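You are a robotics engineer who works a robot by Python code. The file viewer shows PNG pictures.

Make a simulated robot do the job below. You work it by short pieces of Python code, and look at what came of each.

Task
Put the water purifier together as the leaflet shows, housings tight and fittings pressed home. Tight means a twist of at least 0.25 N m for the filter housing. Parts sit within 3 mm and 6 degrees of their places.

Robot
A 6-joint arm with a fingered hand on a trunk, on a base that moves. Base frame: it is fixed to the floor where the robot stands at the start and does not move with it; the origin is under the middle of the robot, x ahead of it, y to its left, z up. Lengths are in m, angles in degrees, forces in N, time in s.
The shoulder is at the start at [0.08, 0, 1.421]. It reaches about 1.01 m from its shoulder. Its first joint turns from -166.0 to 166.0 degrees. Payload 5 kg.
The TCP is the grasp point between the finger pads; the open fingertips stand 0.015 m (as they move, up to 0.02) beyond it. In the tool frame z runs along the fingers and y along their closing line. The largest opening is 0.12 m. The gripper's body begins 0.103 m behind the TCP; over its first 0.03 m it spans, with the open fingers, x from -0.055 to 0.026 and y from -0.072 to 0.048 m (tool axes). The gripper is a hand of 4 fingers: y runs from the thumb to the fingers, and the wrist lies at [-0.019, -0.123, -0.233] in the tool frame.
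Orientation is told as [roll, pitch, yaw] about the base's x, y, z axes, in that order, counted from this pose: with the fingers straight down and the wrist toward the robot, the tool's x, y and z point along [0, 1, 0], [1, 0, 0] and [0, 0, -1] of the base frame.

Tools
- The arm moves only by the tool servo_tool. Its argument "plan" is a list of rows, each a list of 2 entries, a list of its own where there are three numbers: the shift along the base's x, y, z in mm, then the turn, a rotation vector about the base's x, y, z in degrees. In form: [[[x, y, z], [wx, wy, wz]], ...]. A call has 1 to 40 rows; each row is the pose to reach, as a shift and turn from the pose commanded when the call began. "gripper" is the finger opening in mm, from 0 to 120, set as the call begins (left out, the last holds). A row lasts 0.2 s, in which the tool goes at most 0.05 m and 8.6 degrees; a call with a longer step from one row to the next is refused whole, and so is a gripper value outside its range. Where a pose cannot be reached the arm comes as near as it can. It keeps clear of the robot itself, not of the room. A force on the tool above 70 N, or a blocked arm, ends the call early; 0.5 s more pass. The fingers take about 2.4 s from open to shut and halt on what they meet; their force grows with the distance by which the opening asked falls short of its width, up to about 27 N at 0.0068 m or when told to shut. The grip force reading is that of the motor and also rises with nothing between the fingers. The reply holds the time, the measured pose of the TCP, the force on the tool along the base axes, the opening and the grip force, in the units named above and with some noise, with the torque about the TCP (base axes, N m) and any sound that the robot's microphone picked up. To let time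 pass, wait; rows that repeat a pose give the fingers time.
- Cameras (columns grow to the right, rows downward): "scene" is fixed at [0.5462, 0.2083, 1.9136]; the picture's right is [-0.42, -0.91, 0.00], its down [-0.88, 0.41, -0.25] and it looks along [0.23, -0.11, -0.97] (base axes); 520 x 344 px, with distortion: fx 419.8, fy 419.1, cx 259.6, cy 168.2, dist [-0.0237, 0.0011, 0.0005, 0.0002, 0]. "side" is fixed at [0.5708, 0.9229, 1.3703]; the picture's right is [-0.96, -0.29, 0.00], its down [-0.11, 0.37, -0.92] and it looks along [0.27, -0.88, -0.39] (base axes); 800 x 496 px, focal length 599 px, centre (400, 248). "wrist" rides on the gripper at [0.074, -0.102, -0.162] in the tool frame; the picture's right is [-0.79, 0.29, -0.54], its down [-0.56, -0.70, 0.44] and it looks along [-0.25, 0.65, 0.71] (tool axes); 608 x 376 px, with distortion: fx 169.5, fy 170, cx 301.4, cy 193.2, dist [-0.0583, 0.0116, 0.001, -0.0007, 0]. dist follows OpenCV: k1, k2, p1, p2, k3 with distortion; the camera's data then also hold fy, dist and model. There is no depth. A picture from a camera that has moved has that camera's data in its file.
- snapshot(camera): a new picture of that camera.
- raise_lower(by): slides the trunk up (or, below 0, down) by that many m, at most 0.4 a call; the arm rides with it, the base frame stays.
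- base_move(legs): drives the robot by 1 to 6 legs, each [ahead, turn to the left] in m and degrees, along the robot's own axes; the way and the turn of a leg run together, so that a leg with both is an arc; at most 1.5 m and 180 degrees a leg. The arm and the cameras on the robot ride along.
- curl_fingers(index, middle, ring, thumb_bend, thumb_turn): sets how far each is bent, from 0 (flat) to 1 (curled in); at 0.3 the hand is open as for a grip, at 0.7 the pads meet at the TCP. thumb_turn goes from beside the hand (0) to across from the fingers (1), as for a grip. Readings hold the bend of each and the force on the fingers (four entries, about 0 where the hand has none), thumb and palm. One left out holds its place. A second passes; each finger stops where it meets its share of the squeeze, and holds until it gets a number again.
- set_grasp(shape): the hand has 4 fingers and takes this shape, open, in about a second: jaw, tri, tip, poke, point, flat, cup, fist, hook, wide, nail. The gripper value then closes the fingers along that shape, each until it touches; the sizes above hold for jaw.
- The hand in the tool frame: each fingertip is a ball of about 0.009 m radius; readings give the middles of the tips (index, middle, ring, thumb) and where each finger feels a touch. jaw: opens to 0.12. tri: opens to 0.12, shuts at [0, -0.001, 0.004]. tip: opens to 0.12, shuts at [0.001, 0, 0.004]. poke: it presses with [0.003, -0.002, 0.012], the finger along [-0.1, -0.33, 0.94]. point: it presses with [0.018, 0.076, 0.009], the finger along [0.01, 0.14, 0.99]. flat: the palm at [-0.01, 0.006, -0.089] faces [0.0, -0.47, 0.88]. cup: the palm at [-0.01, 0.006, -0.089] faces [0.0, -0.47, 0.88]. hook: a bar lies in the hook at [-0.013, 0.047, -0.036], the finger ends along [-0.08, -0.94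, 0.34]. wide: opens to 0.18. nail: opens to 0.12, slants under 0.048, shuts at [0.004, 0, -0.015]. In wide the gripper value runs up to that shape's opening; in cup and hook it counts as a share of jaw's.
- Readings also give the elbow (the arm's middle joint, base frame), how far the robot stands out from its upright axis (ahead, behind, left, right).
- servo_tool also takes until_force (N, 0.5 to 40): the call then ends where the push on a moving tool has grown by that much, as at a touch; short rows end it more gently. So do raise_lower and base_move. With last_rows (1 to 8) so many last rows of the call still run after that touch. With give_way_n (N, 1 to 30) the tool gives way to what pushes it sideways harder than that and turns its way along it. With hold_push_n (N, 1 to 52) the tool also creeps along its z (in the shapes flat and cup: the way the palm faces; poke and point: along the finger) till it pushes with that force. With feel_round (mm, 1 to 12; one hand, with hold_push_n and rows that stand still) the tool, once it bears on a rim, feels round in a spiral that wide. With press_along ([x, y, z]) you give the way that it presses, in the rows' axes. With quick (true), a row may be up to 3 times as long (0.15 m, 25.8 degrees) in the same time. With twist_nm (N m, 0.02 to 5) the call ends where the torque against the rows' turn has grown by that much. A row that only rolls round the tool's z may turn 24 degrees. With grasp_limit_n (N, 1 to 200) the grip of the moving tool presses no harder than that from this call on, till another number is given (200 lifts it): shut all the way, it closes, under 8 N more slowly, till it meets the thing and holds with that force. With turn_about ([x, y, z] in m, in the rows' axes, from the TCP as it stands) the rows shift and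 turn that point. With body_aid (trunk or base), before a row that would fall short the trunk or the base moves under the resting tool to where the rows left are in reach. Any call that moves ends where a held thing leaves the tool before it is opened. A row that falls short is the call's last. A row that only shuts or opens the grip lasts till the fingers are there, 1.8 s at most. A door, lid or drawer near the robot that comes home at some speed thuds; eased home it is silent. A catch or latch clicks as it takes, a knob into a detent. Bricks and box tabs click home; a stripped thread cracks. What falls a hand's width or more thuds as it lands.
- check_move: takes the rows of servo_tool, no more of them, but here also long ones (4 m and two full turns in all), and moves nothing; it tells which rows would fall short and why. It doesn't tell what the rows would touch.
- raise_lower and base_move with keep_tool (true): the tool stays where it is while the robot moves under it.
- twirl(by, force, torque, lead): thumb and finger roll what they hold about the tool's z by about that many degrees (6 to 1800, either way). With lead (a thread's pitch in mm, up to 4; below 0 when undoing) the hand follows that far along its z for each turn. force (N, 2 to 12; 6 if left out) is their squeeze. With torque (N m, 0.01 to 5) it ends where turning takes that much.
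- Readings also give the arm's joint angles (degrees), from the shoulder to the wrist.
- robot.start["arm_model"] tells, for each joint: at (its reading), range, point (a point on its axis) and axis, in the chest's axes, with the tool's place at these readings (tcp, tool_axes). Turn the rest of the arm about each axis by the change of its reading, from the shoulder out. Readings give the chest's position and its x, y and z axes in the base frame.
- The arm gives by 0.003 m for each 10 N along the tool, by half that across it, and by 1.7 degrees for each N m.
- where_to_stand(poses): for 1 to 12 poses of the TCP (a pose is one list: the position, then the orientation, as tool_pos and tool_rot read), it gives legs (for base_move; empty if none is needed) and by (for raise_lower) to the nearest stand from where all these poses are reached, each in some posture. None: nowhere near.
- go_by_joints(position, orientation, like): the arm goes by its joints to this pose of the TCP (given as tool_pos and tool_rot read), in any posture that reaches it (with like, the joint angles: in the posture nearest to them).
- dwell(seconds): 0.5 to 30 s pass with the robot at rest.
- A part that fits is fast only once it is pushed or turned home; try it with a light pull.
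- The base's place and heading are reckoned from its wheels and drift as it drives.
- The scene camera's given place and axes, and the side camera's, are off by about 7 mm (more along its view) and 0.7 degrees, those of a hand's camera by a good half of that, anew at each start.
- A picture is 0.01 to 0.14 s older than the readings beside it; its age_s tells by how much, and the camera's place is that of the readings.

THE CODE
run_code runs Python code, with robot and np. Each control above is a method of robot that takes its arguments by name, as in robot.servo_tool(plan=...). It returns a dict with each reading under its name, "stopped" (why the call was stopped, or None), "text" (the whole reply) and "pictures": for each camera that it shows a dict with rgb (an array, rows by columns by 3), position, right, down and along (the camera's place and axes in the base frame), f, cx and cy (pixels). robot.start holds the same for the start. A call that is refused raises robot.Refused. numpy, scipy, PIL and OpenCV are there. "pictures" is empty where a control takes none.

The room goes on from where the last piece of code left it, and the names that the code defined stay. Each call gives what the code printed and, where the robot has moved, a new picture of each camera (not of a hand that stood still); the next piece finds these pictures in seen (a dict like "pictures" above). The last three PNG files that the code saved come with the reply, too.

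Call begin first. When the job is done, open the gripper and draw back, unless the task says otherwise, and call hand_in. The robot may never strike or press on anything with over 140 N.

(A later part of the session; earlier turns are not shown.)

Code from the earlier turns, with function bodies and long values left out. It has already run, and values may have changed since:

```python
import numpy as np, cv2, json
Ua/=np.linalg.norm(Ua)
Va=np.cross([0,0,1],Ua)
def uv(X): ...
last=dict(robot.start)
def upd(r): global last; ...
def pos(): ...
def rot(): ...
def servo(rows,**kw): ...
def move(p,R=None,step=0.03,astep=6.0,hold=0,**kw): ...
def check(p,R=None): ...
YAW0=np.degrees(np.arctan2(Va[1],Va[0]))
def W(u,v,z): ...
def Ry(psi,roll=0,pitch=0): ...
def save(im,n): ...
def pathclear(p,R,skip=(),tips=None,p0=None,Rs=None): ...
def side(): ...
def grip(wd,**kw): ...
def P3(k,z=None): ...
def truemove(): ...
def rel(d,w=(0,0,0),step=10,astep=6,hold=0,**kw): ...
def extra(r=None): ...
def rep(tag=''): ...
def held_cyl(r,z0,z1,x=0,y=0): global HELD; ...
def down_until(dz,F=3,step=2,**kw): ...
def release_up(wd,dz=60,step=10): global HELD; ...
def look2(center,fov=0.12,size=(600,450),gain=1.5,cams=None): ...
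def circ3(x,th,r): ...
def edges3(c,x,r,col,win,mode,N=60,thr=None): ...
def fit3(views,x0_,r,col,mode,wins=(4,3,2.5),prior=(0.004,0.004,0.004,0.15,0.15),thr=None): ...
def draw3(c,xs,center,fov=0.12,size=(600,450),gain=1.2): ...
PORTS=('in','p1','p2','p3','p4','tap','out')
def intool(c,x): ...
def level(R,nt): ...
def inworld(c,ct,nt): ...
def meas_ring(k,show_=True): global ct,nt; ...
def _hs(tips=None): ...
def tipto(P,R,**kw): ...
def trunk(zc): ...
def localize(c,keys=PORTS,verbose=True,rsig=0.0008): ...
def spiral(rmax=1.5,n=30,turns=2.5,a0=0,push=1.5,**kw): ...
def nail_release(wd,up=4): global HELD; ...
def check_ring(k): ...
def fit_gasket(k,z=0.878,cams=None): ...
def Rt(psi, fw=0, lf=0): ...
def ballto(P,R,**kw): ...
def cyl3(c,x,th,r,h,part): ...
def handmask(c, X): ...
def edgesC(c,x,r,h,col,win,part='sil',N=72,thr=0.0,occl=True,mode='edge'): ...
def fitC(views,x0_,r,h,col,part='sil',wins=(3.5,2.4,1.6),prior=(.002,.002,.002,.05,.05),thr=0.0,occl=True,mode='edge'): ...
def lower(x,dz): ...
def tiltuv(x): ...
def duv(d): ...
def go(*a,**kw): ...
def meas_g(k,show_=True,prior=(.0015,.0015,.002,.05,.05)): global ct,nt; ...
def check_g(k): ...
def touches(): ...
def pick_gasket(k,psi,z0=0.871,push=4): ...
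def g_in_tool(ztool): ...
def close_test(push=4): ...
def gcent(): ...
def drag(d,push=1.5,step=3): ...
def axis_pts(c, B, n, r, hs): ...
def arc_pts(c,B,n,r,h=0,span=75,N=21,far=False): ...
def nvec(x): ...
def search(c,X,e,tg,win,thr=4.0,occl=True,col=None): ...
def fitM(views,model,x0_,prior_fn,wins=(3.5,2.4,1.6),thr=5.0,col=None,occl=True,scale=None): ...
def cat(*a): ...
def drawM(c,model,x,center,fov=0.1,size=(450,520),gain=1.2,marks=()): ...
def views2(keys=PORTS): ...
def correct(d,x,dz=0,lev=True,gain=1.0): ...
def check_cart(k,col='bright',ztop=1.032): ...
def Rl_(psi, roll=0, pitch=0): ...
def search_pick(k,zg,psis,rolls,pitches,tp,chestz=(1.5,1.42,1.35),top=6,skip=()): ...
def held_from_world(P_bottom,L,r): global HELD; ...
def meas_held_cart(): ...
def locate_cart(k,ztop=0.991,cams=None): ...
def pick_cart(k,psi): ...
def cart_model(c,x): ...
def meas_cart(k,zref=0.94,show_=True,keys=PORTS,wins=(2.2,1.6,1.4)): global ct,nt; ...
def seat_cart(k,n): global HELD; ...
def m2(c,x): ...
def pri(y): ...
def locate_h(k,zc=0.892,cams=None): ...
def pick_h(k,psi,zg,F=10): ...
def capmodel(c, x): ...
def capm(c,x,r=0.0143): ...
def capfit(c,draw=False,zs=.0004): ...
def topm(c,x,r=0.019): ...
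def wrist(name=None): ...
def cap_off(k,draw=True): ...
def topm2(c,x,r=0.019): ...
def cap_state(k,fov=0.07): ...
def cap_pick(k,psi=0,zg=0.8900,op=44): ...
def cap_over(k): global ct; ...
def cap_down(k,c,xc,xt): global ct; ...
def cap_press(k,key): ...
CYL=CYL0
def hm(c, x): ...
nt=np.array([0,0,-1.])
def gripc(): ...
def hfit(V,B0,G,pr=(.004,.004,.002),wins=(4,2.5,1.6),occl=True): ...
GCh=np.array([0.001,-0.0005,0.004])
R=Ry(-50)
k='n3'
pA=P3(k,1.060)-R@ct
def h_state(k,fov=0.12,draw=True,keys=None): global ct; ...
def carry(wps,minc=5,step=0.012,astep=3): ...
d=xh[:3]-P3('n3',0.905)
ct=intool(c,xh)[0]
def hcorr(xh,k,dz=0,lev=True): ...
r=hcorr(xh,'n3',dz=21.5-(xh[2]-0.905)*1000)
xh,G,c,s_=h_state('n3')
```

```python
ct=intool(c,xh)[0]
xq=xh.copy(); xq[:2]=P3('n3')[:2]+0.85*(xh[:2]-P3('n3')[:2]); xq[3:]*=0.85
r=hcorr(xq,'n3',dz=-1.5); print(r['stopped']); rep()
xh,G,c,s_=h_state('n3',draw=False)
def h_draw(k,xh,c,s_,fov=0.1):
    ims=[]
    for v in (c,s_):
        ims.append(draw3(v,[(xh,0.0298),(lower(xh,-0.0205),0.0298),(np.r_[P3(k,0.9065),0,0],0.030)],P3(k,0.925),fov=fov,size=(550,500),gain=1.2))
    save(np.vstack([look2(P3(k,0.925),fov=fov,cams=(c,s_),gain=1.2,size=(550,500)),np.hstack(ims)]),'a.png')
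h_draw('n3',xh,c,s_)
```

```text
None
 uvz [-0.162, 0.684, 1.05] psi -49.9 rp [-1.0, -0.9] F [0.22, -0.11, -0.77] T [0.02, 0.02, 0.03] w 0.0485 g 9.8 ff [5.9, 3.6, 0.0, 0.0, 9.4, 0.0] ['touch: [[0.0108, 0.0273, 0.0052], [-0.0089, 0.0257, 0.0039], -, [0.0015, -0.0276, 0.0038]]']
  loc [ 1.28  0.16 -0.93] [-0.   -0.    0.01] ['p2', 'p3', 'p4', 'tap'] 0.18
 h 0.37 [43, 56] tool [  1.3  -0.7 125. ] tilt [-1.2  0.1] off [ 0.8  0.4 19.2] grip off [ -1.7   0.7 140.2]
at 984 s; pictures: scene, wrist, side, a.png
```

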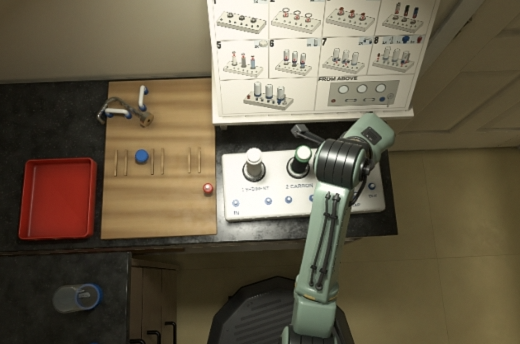

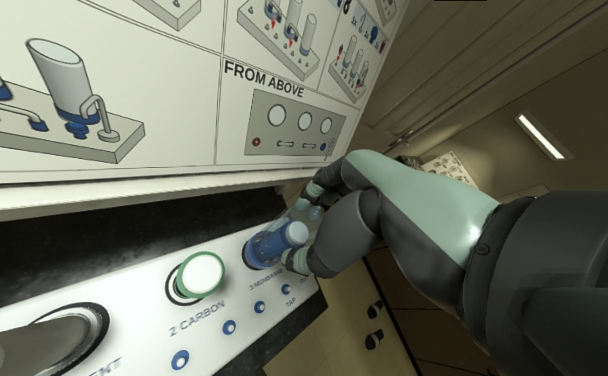

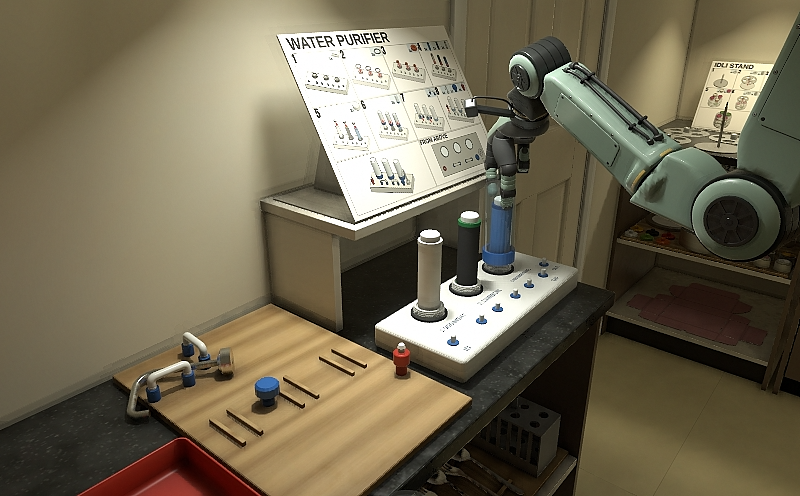

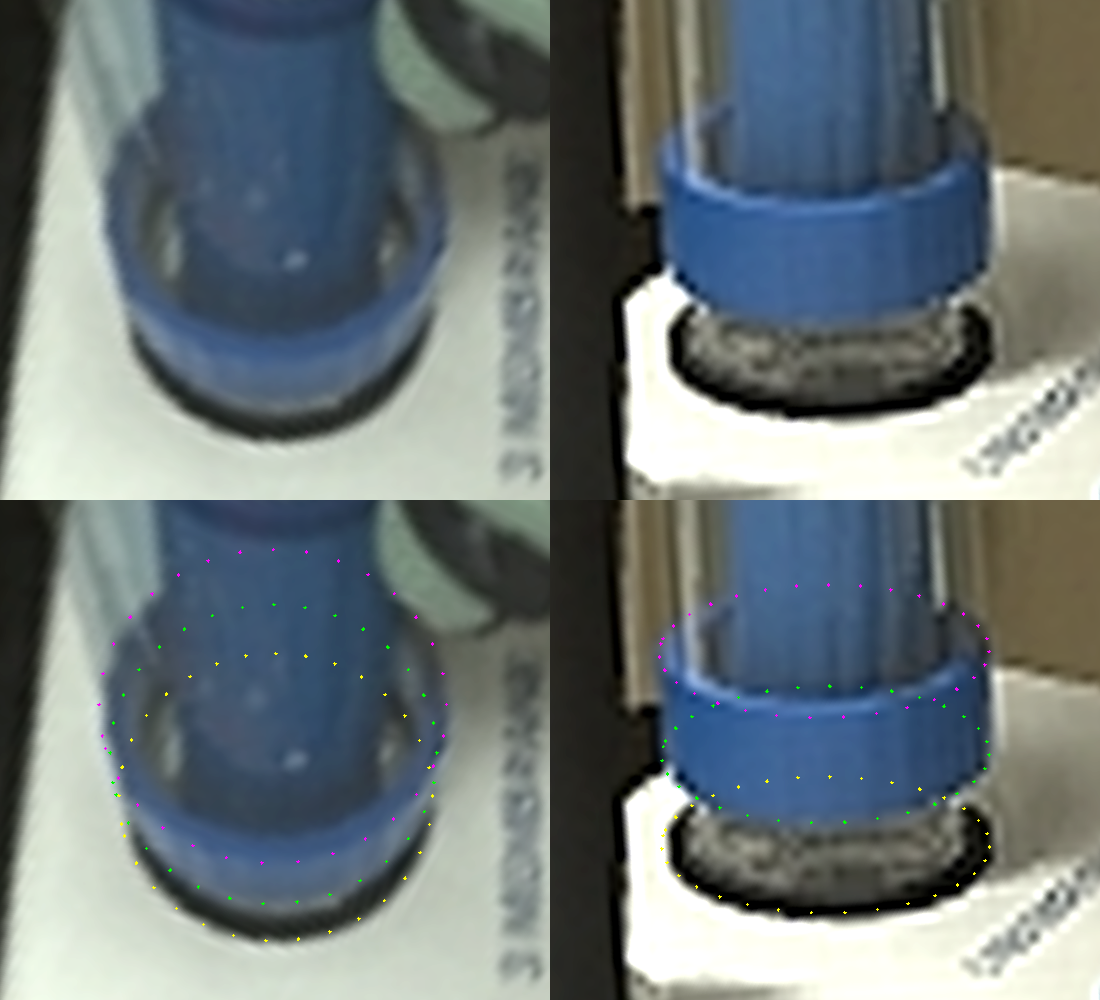

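```python
ct=intool(c,xh)[0]
z0=pos()[2]; r=down_until(18,F=3,step=0.8); print(r['stopped'],(pos()[2]-z0)*1000); rep()
xh,G,c,s_=h_state('n3',draw=False); h_draw('n3',xh,c,s_)
```

```text
stopped in row 10: the force on the tool changed by as much as was asked; the commanded pose now lies on the row's line, as far along as the tool got -5.800000000000027
 uvz [-0.16, 0.681, 1.044] psi -49.9 rp [-1.0, -0.8] F [-2.6, -2.1, -1.5] T [0.06, 0.03, 0.01] w 0.0478 g 9.3 ff [5.5, 3.7, 0.1, 0.0, 9.3, 0.0] ['touch: [[0.0099, 0.0265, 0.0043], [-0.0087, 0.026, 0.0055], -, [-0.0014, -0.0274, 0.0036]]', "stopped in row 10: the force on the tool changed by as much as was asked; the commanded pose now lies on the row's line, as far along as the tool got"]
  loc [ 0.09 -0.16 -0.65] [-0.   -0.    0.01] ['p2', 'p3', 'p4', 'tap'] 0.19
 h 0.4 [54, 56] tool [  6.5  -3.8 125.2] tilt [ 1.6 -0.8] off [-2.2 -0.4 13.3] grip off [  1.2  -1.9 134.6]
at 987 s; pictures: scene, wrist, side, a.png
```

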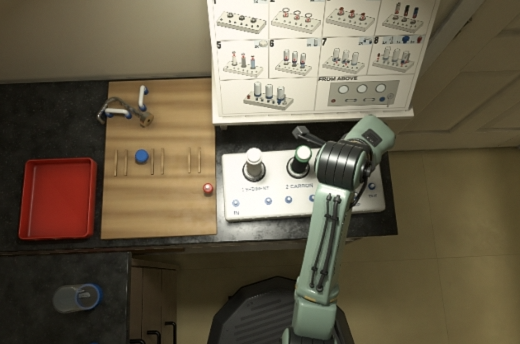

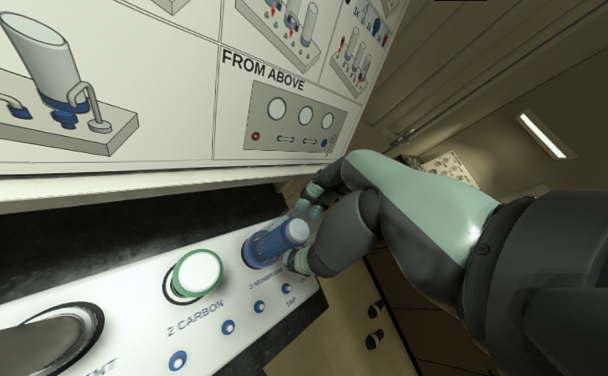

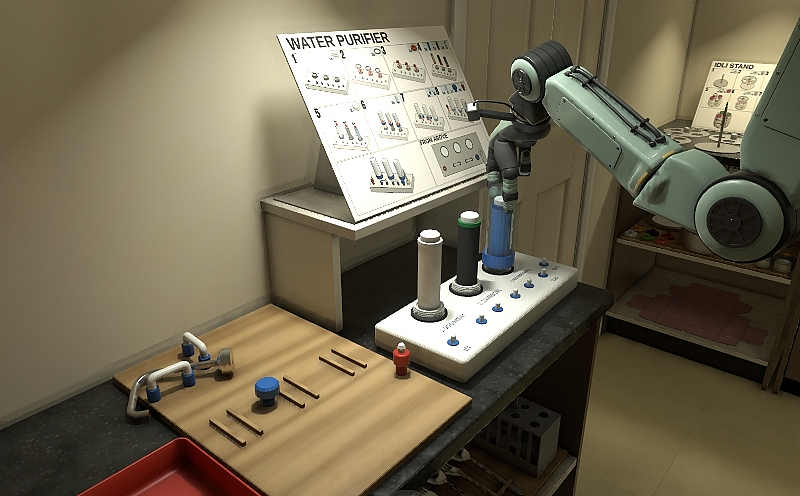

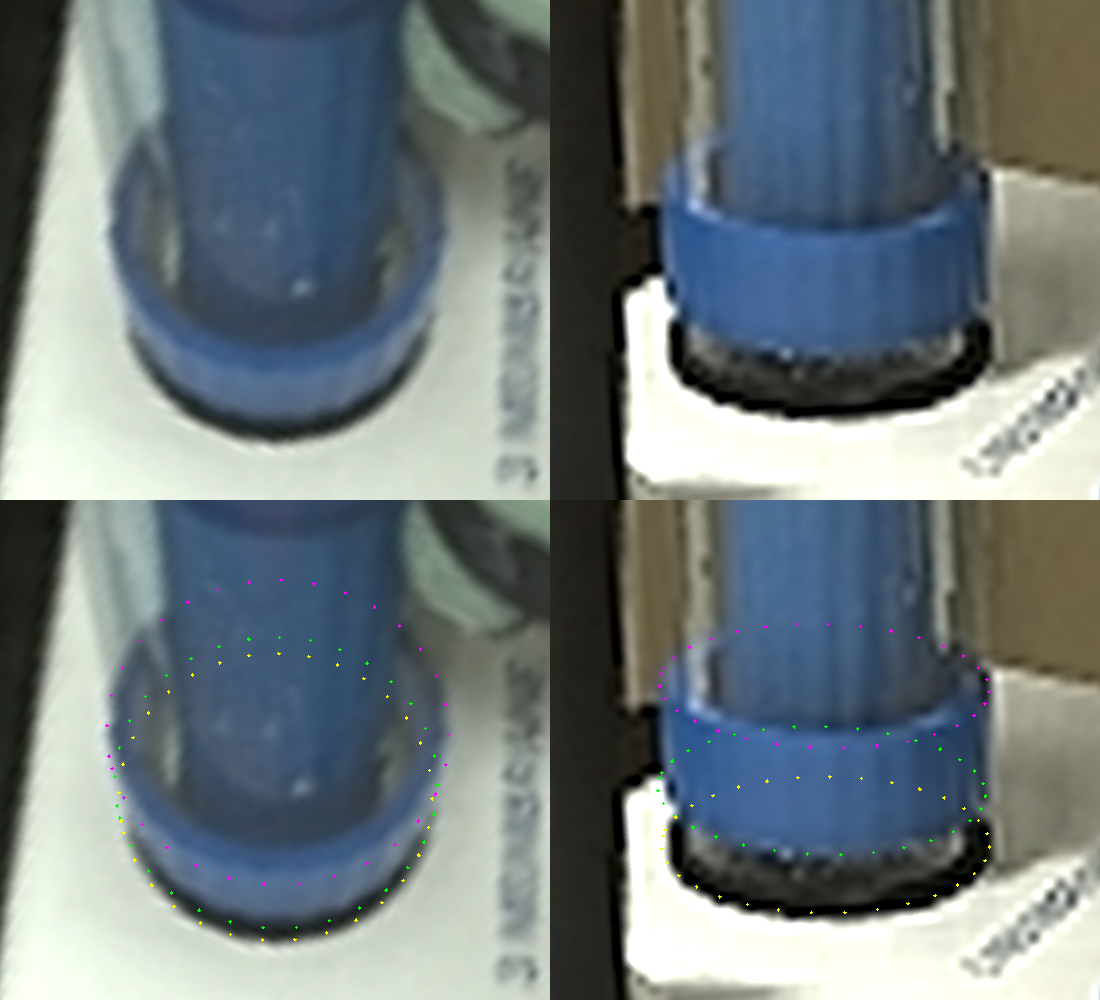

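```python
def FT(t=0.6):
    r=upd(robot.dwell(seconds=t)); F=np.array(r['mean force']); T=np.array(r['torque'])
    print('F uvz',np.round([F@Ua,F@Va,F[2]],2),'T',np.round([T@Ua,T@Va,T[2]],2),'pos',duv(pos()-P3(K_,0.905)),'psi',round(r['tool_rot'][2]-YAW0,1),r['tool_rot'][:2],'ff',r['finger forces'][:5],[l for l in extra() if not l.startswith('touch')]); return F
K_='n3'; FT(); FT(); print(last['text']); print(gripc())
```

```text
F uvz [ 2.44 -2.59 -1.94] T [-0.    0.03  0.04] pos [  3.   -2.8 138.9] psi -49.9 [-1.0, -0.8] ff [5.8, 3.2, 0.1, 0.0, 9.5] []
F uvz [ 2.44 -3.22 -1.5 ] T [ 0.04 -0.01  0.05] pos [  3.   -2.8 138.9] psi -49.9 [-1.0, -0.8] ff [5.8, 3.2, 0.0, 0.0, 9.6] []
clock: 988.1
tool_pos: [0.6917, -0.103, 1.0439]
tool_rot: [-1.0, -0.8, -71.6]
ft_force: [-4.3, -1.5, -1.1]
mean force: [-3.89, -1.08, -1.5]
torque: [-0.02, -0.03, 0.05]
width: 0.0481
grip_force: 10.3
shape: tri
bend: [0.53, 0.55, 1.0, 0.53, 1.0]
finger forces: [5.8, 3.2, 0.0, 0.0, 9.6, 0.0]
fingertips: [[0.011, 0.0343, 0.0051], [-0.011, 0.0316, 0.0052], [-0.0331, -0.0048, -0.0783], [-0.0014, -0.036, 0.004]]
touch: [[0.0109, 0.0268, 0.0051], [-0.0098, 0.0245, 0.0045], -, [-0.0001, -0.028, 0.0036]]
joint angles: [25.5, 5.6, 0.0, 113.1, -22.7, -87.6, 31.5]
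elbow: [0.3755, 0.1883, 1.145]
trunk travel left (down, up): [-0.827, 0.013]
robot x, y, heading: [0.2318, 0.2468, -9.0]
stands out: [0.559, 0.296, 0.338, 0.353]
chest position: [0.2331, 0.2467, 1.5481]
chest axes: [[0.9882, -0.1529, 0.0004], [0.1529, 0.9882, 0.0004], [-0.0004, -0.0003, 1.0]]
[ 0.0041 -0.0007  0.0048]
at 988 s; pictures: scene, wrist, side
```

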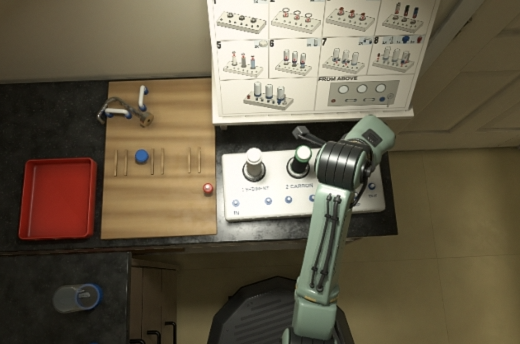

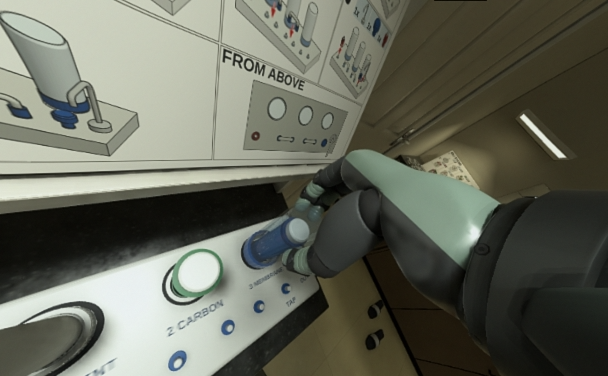

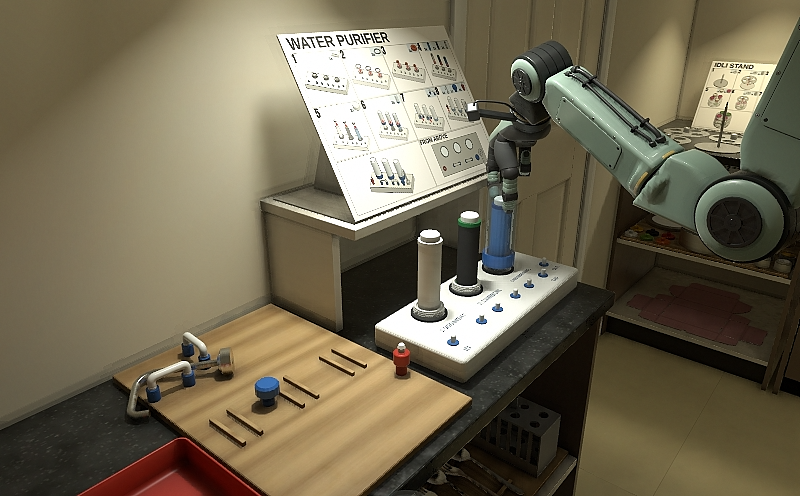

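```python
rel(-2.2*Ua+2.4*Va,step=1,hold=1); FT(); print(gripc())
z0=pos()[2]; r=down_until(6,F=3,step=0.6); print(r['stopped'],(pos()[2]-z0)*1000); FT(); print(gripc())
xh,G,c,s_=h_state('n3',draw=False); h_draw('n3',xh,c,s_)
```

```text
F uvz [ 7.1  -6.3  -1.85] T [-0.02 -0.06 -0.03] pos [  2.7  -1.2 140.4] psi -50.2 [-1.3, -1.0] ff [5.9, 4.4, 0.1, 0.1, 9.2] []
[ 0.0032 -0.0006  0.0047]
stopped in row 4: the force on the tool changed by as much as was asked; the commanded pose now lies on the row's line, as far along as the tool got -0.500000000000167
F uvz [ 6.22 -5.49 -0.36] T [ 0.   -0.01 -0.01] pos [  2.3  -1.8 139.9] psi -50.0 [-1.4, -1.2] ff [6.8, 4.5, 0.0, 0.1, 9.0] []
[ 0.0032 -0.0003  0.0044]
  loc [-0.88 -0.03 -0.81] [-0.01  0.   -0.02] ['p2', 'p3', 'p4', 'tap'] 0.2
 h 0.44 [54, 56] tool [  7.2  -4.5 125.3] tilt [ 1.5 -0.7] off [-2.2 -0.3 13.2] grip off [  1.   -1.8 134.7]
at 992 s; pictures: scene, wrist, side, a.png
```

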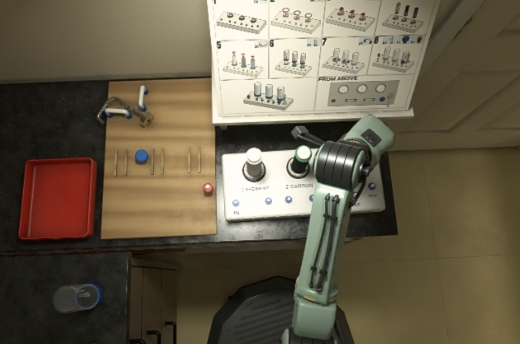

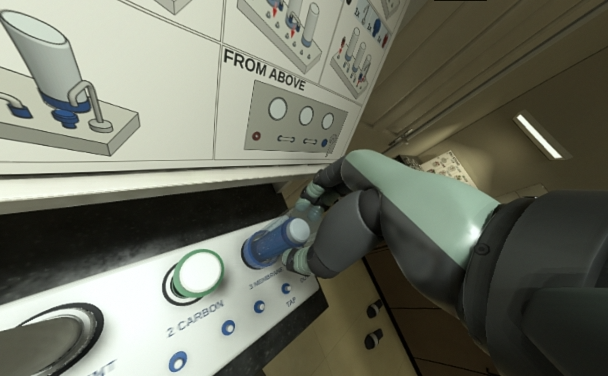

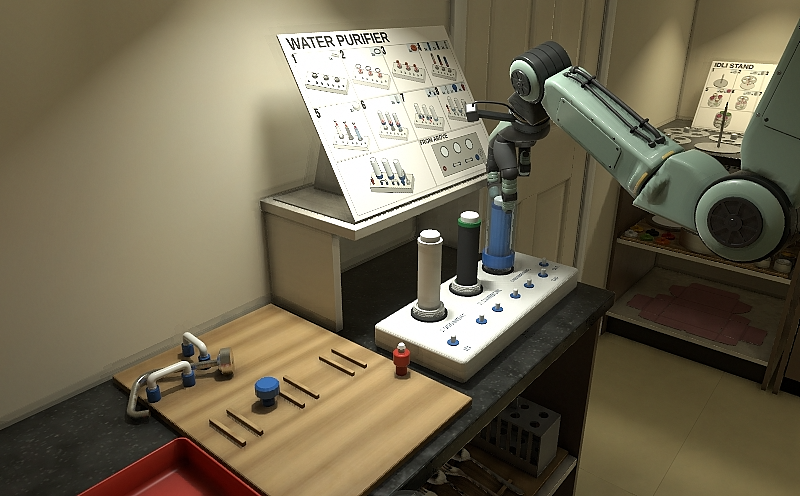

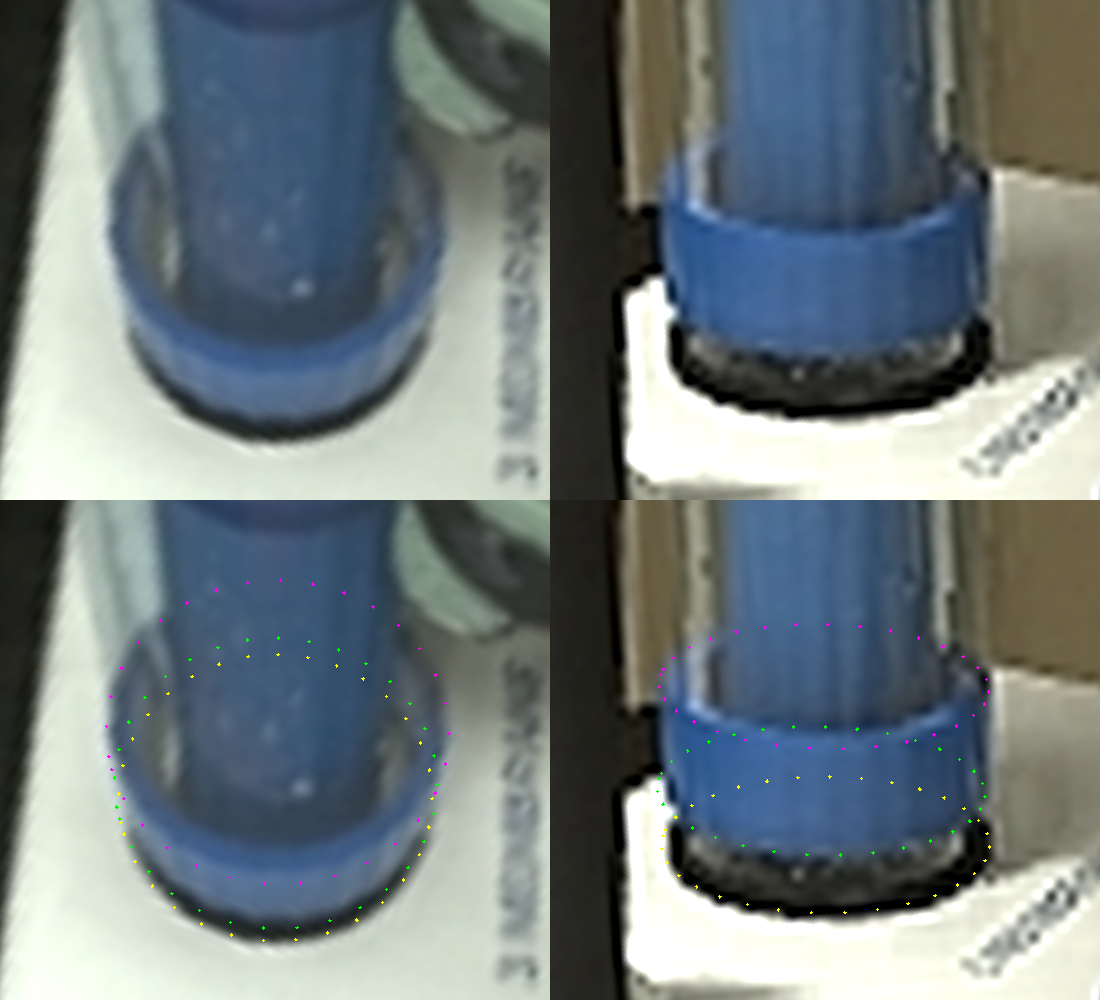

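```python
rel(2.2*Ua-2.4*Va,step=1,hold=1); FT()
grip(63); HELD=[]; FT()
for kk in ('cb',): CYL[kk][2]=0.028; CYL[kk][4]=1.066
HG=np.array([0.0003,-0.0006,0])
def h_goto(k,psi,zb,corr=np.zeros(3),**kw):
    R=Ry(psi); p=P3(k,zb+0.127)-R@HG+corr
    return go(p,R,skip=('cw','cg','cb') if False else (KEY[k],),minc=4,astep=5,hold=2,quiet=True,**kw)
KEY={'n1':'cw','n2':'cg','n3':'cb'}
def stroke(k,ang,tw=0.15,F=10,step=3.0,lead=0.0):
    grip(30,grasp_limit_n=F); g=gripc(); F0=FT()
    ax=rot()@np.r_[g[:2],0]; n=int(np.ceil(abs(ang)/step)); psi0=last['tool_rot'][2]
    rows=[[[0,0,lead*ang*(i+1)/n/360],[0,0,ang*(i+1)/n]] for i in range(n)]
    r=servo(rows,twist_nm=tw,turn_about=ax.tolist()); T=r['torque']
    print('  grip',np.round(g*1000,1),'turned',round(r['tool_rot'][2]-psi0,1),'T',T,r['stopped']); FT()
    return r
h_goto('n3',-44,0.918); FT()
r=stroke('n3',-50)
```

```text
F uvz [ 4.17 -3.4  -0.24] T [ 0.03  0.   -0.02] pos [  2.7  -2.  139.9] psi -49.9 [-1.3, -1.1] ff [6.4, 3.6, 0.0, 0.1, 9.3] []
F uvz [ 0.27 -0.22  0.08] T [-0.01 -0.04  0.  ] pos [  2.2  -1.5 140.3] psi -50.0 [-1.1, -1.2] ff [0.0, 0.0, 0.0, 0.0, 0.1] []
F uvz [ 0.21 -0.2  -0.03] T [-0.01  0.02  0.  ] pos [ -0.1   0.6 138.5] psi -43.9 [0.3, -0.2] ff [0.1, 0.0, 0.0, 0.0, 0.1] []
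F uvz [ 0.71 -0.2  -0.14] T [ 0.03 -0.01  0.03] pos [  0.    0.7 138.6] psi -43.8 [0.3, -0.2] ff [4.8, 4.9, 0.0, 0.0, 9.4] []
  grip [-2.6 -0.5  4.4] turned -50.1 T [0.01, 0.0, 0.04] None
F uvz [-0.28  0.16 -0.02] T [-0.01 -0.03  0.06] pos [  0.6   2.7 138.5] psi -93.8 [0.0, -0.2] ff [4.6, 5.0, 0.0, 0.0, 9.5] []
at 1004 s; pictures: scene, wrist, side
```

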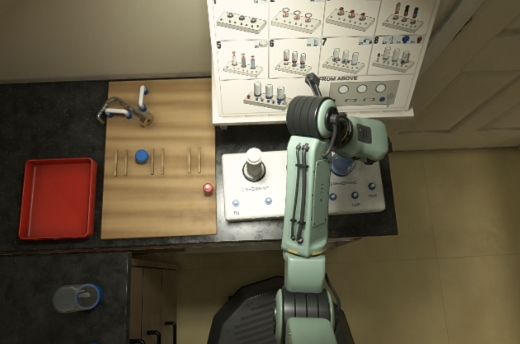

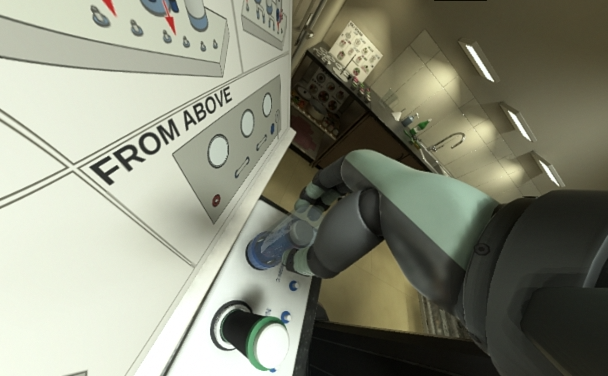

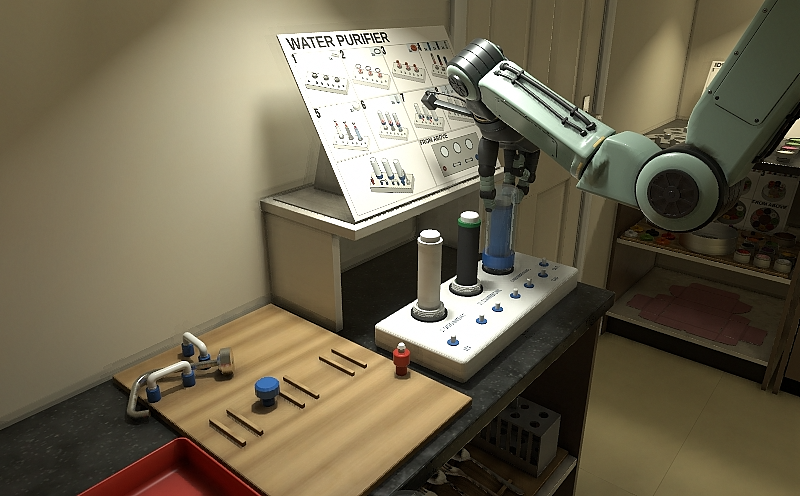

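```python
def collar_z(k,z0,s_=None,draw=False):
    s_=s_ or side(); B=P3(k,0)
    def mod(c,y):
        b=B+[0,0,y[0]]+y[1]*np.cross(B-c['position'],[0,0,1])/np.linalg.norm((B-c['position'])[:2]); n=np.array([0,0,1.])
        return cat(axis_pts(c,b,n,0.030,np.linspace(0.006,0.017,4)),arc_pts(c,b,n,0.030,0.0003,span=70,N=31))
    y0=np.array([z0,0.]); y,e,n=fitM([s_],mod,y0,lambda y:(y-y0)/np.array([.004,.002]),col='blue',thr=5,occl=False,scale=[.001,.001],wins=(3,2,1.6))
    if draw: save(drawM(s_,mod,y,P3(k,0.925),fov=0.1,size=(550,500)),'a.png')
    return y[0],y[1],e
zb=collar_z('n3',0.918); print(zb); zb=zb[0]; TURN={'n3':50}
def strokes(k,N,psi0,ang,tw=0.13,F=10):
    global zb
    for i in range(N):
        grip(63); h_goto(k,psi0,zb); p0=last['tool_rot'][2]
        r=stroke(k,ang,tw=tw,F=F); TURN[k]=TURN.get(k,0)+p0-last['tool_rot'][2]
        z=collar_z(k,zb,draw=True); zb=z[0]; print('== total',round(TURN[k]),'collar',round((zb-0.905)*1000,2),round(z[1]*1000,2),z[2])
        if r['stopped']: return r
strokes('n3',4,-44,-52);
```

```text
(np.float64(0.9165375134870984), np.float64(-0.0008454038968573606), 0.21)
F uvz [1.15 0.49 0.07] T [-0.01 -0.04 -0.01] pos [  1.7  -1.8 137.9] psi -44.1 [0.2, 0.2] ff [6.1, 5.6, 0.1, 0.1, 9.8] []
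  grip [1.5 0.1 4.9] turned -52.0 T [0.03, 0.02, 0.05] None
F uvz [ 2.64 -0.2   0.02] T [ 0.02 -0.03  0.02] pos [  0.1  -0.6 138.7] psi -96.0 [0.2, 0.0] ff [6.7, 5.1, 0.1, 0.0, 9.1] []
== total 102 collar 10.98 -1.12 0.22
F uvz [1.02 0.87 0.05] T [ 0.06 -0.06 -0.01] pos [  1.4  -0.1 137.4] psi -44.2 [-0.3, 0.0] ff [5.5, 5.0, 0.0, 0.0, 9.1] []
  grip [ 0.4 -0.2  4.1] turned -51.7 T [0.02, 0.0, 0.08] None
F uvz [ 1.32 -0.38  0.37] T [-0.   -0.04  0.08] pos [  1.4  -1.6 137.6] psi -95.8 [0.2, 0.3] ff [6.0, 4.9, 0.0, 0.1, 9.0] []
== total 154 collar 10.54 -0.75 0.22
F uvz [0.64 0.59 0.03] T [ 0.01 -0.04  0.04] pos [  0.8  -0.5 136.5] psi -44.3 [-0.4, 0.1] ff [5.0, 4.7, 0.1, 0.0, 8.6] []
  grip [2.6 0.1 3.9] turned -51.8 T [-0.01, -0.02, 0.05] None
F uvz [3.05 1.36 0.02] T [-0.   -0.05  0.01] pos [ -0.   -0.6 136.4] psi -96.1 [-0.3, -0.1] ff [6.3, 4.8, 0.0, 0.0, 7.8] []
== total 206 collar 9.86 -1.09 0.26
F uvz [ 1.2  -1.07  0.16] T [-0.01  0.01 -0.03] pos [  0.6  -0.3 137.6] psi -44.4 [-0.1, 0.1] ff [4.4, 5.4, 0.0, 0.0, 9.7] []
  grip [ 1.2 -0.1  4.3] turned -51.6 T [0.03, -0.03, -0.01] None
F uvz [ 2.25 -0.17 -0.1 ] T [-0.05 -0.02  0.04] pos [  0.8  -1.3 135.2] psi -96.0 [0.1, 0.0] ff [5.8, 5.6, 0.1, 0.0, 8.6] []
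== total 258 collar 10.02 -0.93 0.25
at 1046 s; pictures: scene, wrist, side, a.png
```

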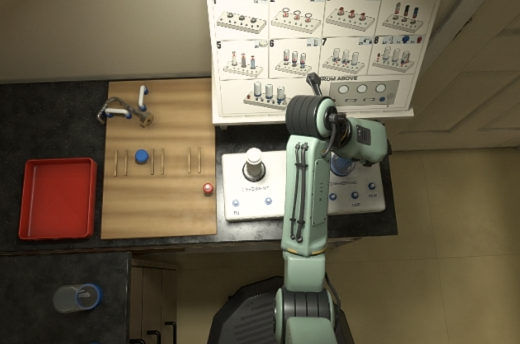

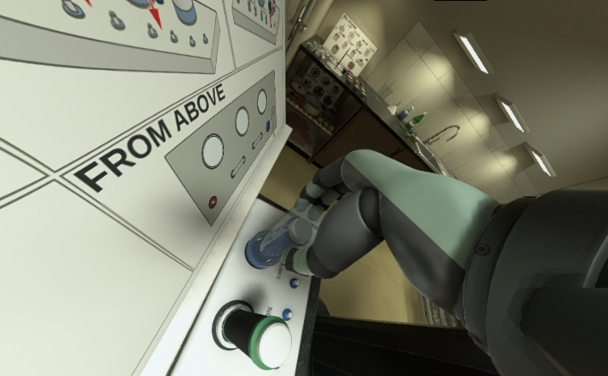

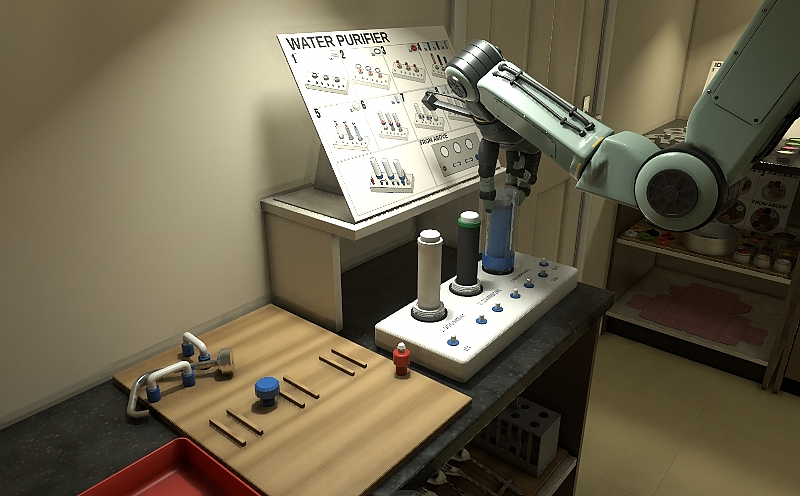

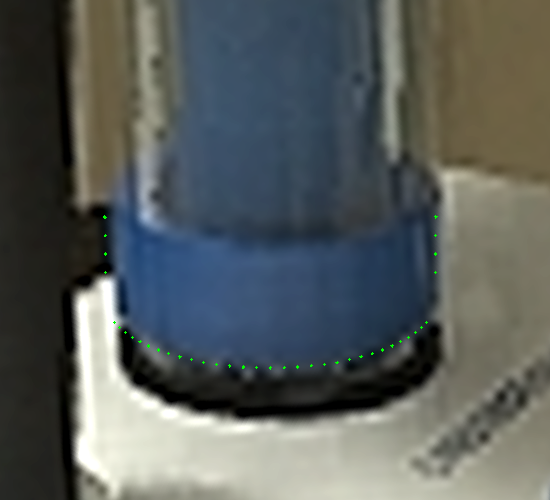

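```python
def stroke(k,ang,tw=0.15,F=10,step=3.0,lead=0.0,v=False):
    grip(30,grasp_limit_n=F); g=gripc()
    ax=rot()@np.r_[g[:2]*0.5,0]; n=int(np.ceil(abs(ang)/step)); psi0=last['tool_rot'][2]
    rows=[[[0,0,lead*ang*(i+1)/n/360],[0,0,ang*(i+1)/n]] for i in range(n)]
    r=servo(rows,twist_nm=tw,turn_about=ax.tolist()); T=r['torque']
    print('  grip',np.round(g*1000,1),'turned',round(r['tool_rot'][2]-psi0,1),'F',r['ft_force'],'T',T,r['stopped'],[l for l in extra() if not l.startswith(('touch','stopped'))])
    return r
r=strokes('n3',8,-44,-52)
```

```text
grip [-1.4 -0.4  4.5] turned -52.2 F [-0.8, 0.6, 0.4] T [0.02, 0.0, 0.03] None []
== total 310 collar 9.63 -1.02 0.33
  grip [ 1.6 -0.9  4.5] turned -51.6 F [-0.6, 0.5, -0.4] T [-0.04, 0.01, 0.03] None []
== total 361 collar 9.54 -0.6 0.4
  grip [ 0.6 -0.5  4.4] turned -52.1 F [-1.6, 0.9, 0.1] T [0.01, 0.01, 0.02] None []
== total 414 collar 9.2 -0.96 0.38
  grip [-0.7  0.4  4.2] turned -52.0 F [-0.8, 1.1, -0.3] T [0.02, -0.02, 0.04] None []
== total 466 collar 7.65 -0.77 0.32
  grip [-0.7 -0.4  3.8] turned -51.9 F [0.9, 0.6, 0.5] T [-0.03, -0.04, 0.06] None []
== total 518 collar 6.67 -0.66 0.23
  grip [-2.8 -0.7  4.3] turned -51.9 F [0.4, 2.2, 0.1] T [0.0, -0.02, 0.04] None []
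== total 570 collar 5.99 -0.7 0.4
  grip [-0.7 -0.   4.5] turned -52.0 F [2.8, -0.5, -0.1] T [0.06, -0.05, 0.06] None []
== total 622 collar 5.47 -0.78 0.45
  grip [-0.2 -1.2  4.7] turned -51.9 F [2.5, -1.1, 0.2] T [-0.01, -0.02, 0.08] None []
== total 674 collar 5.6 -0.68 0.5
at 1122 s; pictures: scene, wrist, side, a.png
```

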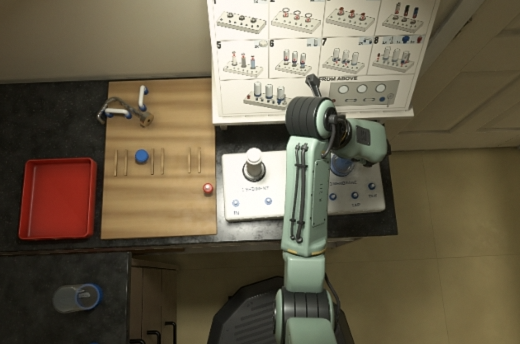

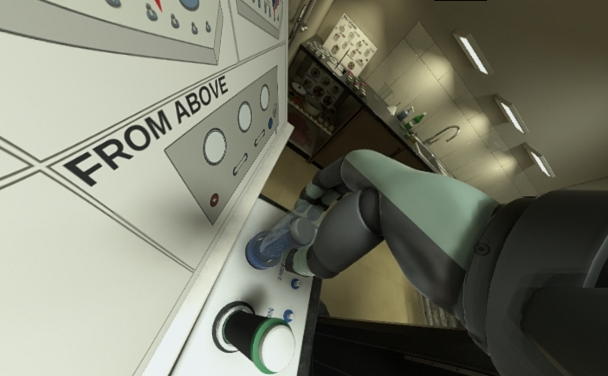

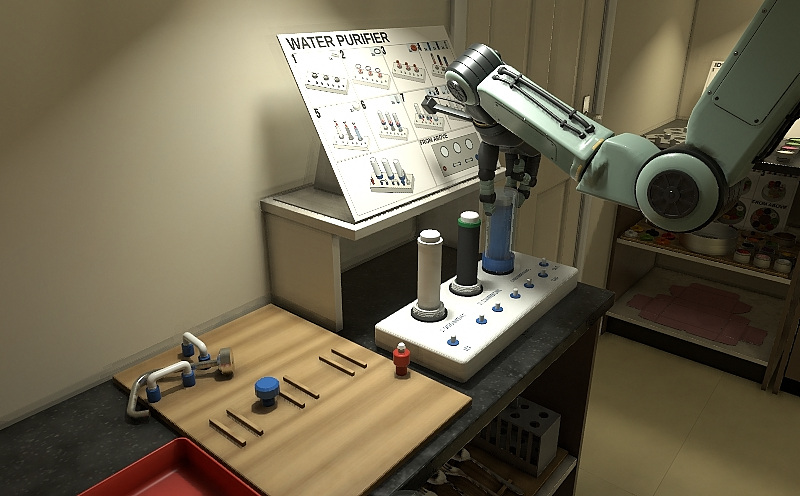

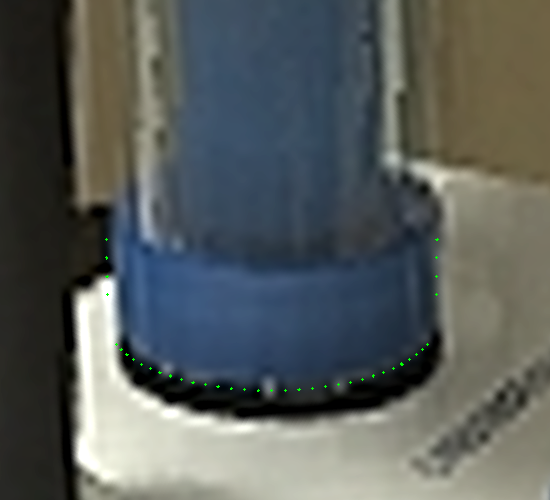

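```python
r=strokes('n3',7,-44,-52)
```

```text
grip [ 1.4 -0.7  4. ] turned -52.0 F [0.4, -3.6, -0.7] T [-0.04, 0.0, 0.06] None []
== total 726 collar 5.68 -0.54 0.6
  grip [-0.1 -0.1  3.8] turned -52.0 F [2.2, 0.2, 0.7] T [-0.02, 0.01, 0.04] None []
== total 778 collar 4.06 -0.79 0.38
  grip [-3.8 -1.   4. ] turned -51.9 F [-1.7, 0.6, -1.7] T [0.01, 0.03, 0.02] None []
== total 830 collar 3.4 -0.4 0.23
  grip [2.1 0.1 4.2] turned -52.0 F [-1.8, -0.6, -0.4] T [-0.05, 0.03, 0.05] None []
== total 882 collar 2.8 -0.39 0.21
  grip [0.5 0.6 4.4] turned -51.8 F [-0.5, 1.2, -0.6] T [0.0, -0.02, 0.05] None []
== total 934 collar 2.29 -0.26 0.19
  grip [-0.9 -0.7  4.3] turned -51.8 F [-1.0, 0.8, 0.0] T [-0.01, 0.04, 0.05] None []
== total 986 collar 2.08 0.0 0.19
  grip [-1.6 -0.6  4. ] turned -52.0 F [-0.2, 0.5, -0.3] T [-0.01, 0.0, 0.02] None []
== total 1038 collar 2.01 -0.16 0.19
at 1188 s; pictures: scene, wrist, side, a.png
```

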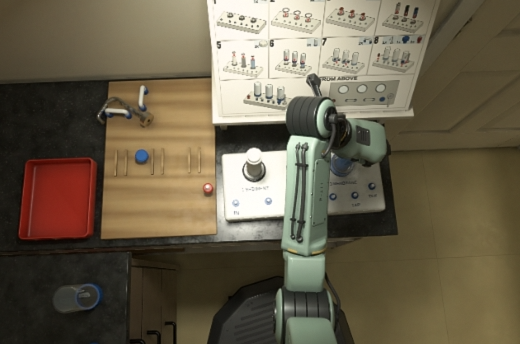

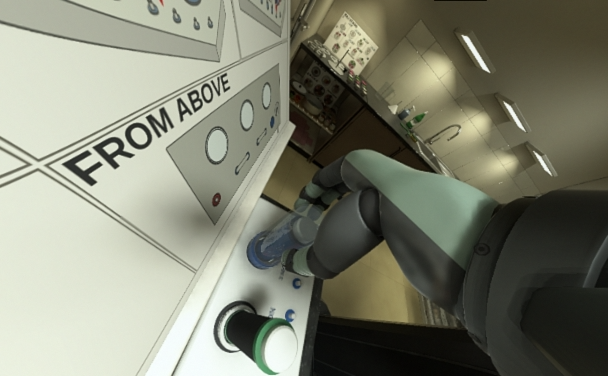

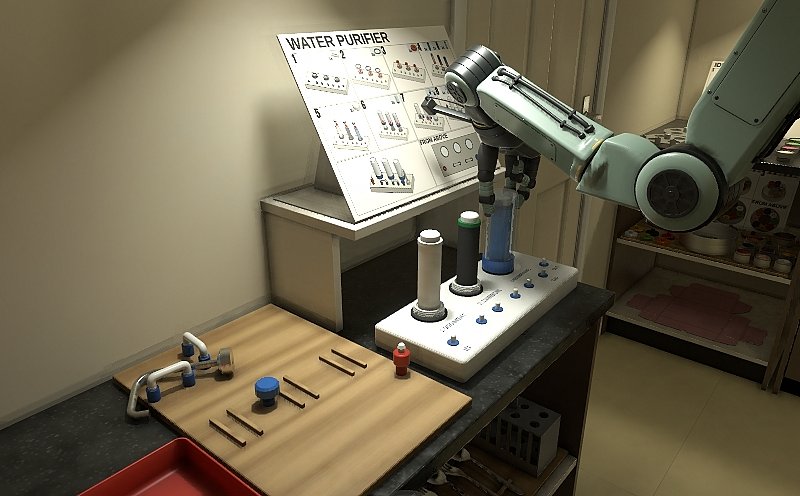

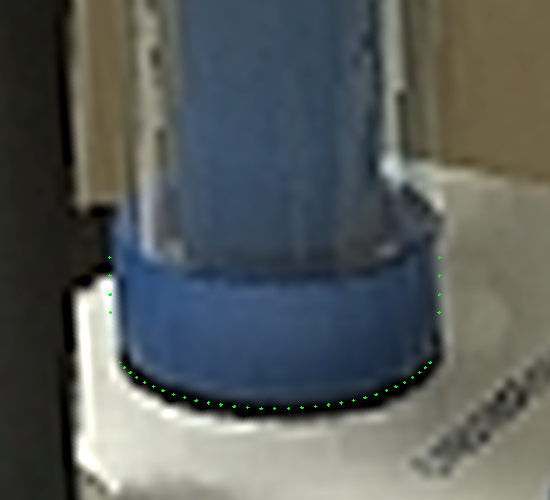

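```python
r=strokes('n3',5,-44,-52)
```

```text
grip [ 2.3 -0.8  4.6] turned -40.6 F [-1.3, 0.2, 0.6] T [0.06, -0.02, 0.13] stopped in row 15: the torque grew by the amount asked; the commanded pose is now the measured one []
== total 1078 collar 1.84 0.32 0.2
at 1198 s; pictures: scene, wrist, side, a.png
```

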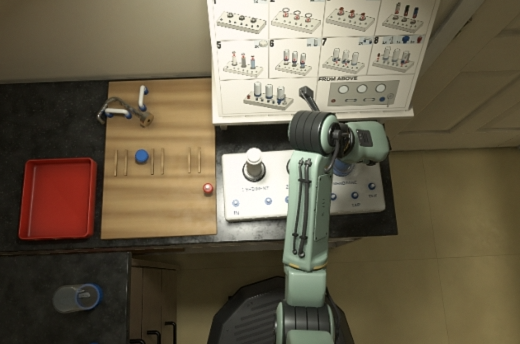

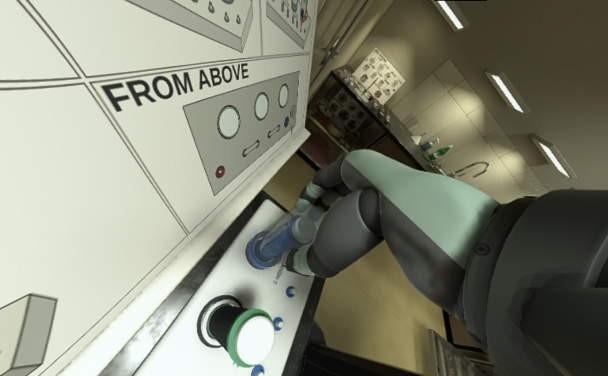

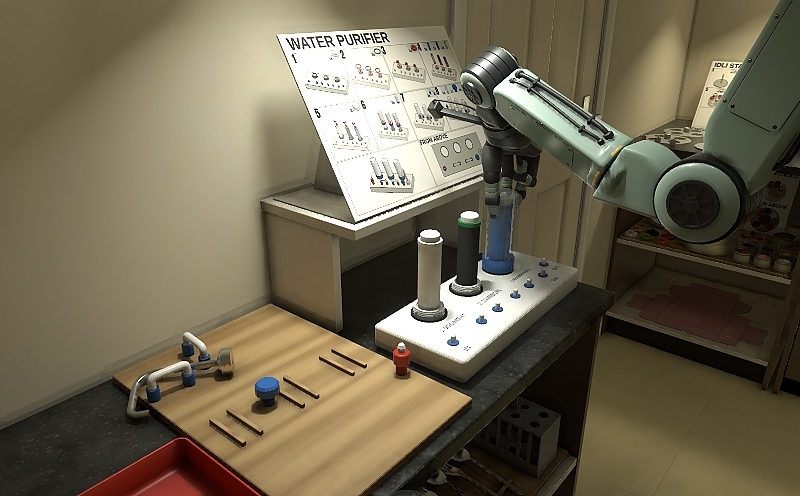

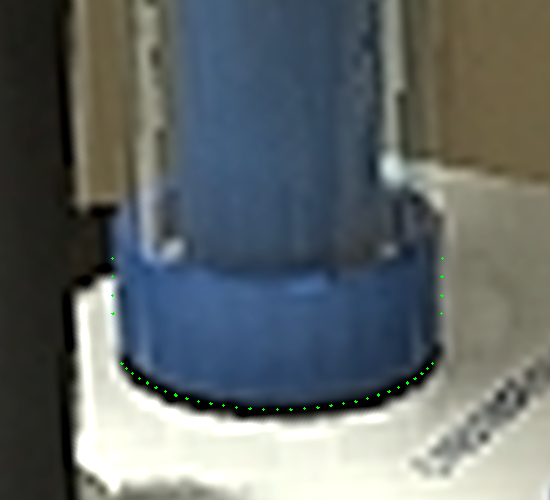

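```python
def Tz(n=3):
    v=[]
    for i in range(n):
        r=servo([[[0,0,0],[0,0,0]]]); v.append(r['torque'][2])
    return float(np.mean(v))
def tighten(k,psi0,psimin,target=0.40,F=20,da=2.0):
    grip(63); h_goto(k,psi0,0.907); t0=Tz(6)
    grip(30,grasp_limit_n=F); g=gripc(); ax=(rot()@np.r_[g[:2]*0.5,0]).tolist(); print('zero',round(t0,3),'grip',np.round(g*1000,1),last['finger forces']); FT()
    log=[]
    while last['tool_rot'][2]-YAW0>psimin:
        r=servo([[[0,0,0],[0,0,-da/2]],[[0,0,0],[0,0,-da]]],turn_about=ax); t=np.mean([r['torque'][2],Tz(2)])-t0
        log.append((round(last['tool_rot'][2]-YAW0,1),round(t,2)))
        ex=[l for l in extra(r) if not l.startswith('touch')]
        if ex: print(ex)
        if t>=target or r['stopped']: break
    print(log); print('held twist',round(Tz(6)-t0,3)); FT()
tighten('n3',-44,-96)
c,s_=views2(); save(look2(P3('n3',0.925),fov=0.12,cams=(c,s_),gain=1.2),'a.png')
```

```text
zero 0.008 grip [-0.1 -0.4  4.5] [9.8, 9.3, 0.1, 0.0, 18.7, 0.1]
F uvz [ 0.08 -0.39 -0.08] T [ 0.04 -0.03  0.  ] pos [  1.1   0.3 126.4] psi -44.3 [-0.2, -0.2] ff [9.8, 9.5, 0.0, 0.0, 19.2] []
[(np.float64(-45.8), np.float64(0.1)), (np.float64(-47.7), np.float64(0.2)), (np.float64(-49.2), np.float64(0.23)), (np.float64(-51.2), np.float64(0.27)), (np.float64(-53.2), np.float64(0.3)), (np.float64(-55.3), np.float64(0.35)), (np.float64(-57.2), np.float64(0.39)), (np.float64(-59.1), np.float64(0.44))]
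held twist 0.392
F uvz [ 0.21 -0.38  0.08] T [0.   0.   0.36] pos [  2.6  -0.6 128.3] psi -59.1 [0.4, 0.1] ff [12.2, 8.4, 0.0, 0.0, 18.3] []
  loc [ 0.64  0.61 -1.03] [ 0.   -0.    0.01] ['p2', 'p3', 'p4', 'tap'] 0.18
at 1218 s; pictures: scene, wrist, side, a.png
```

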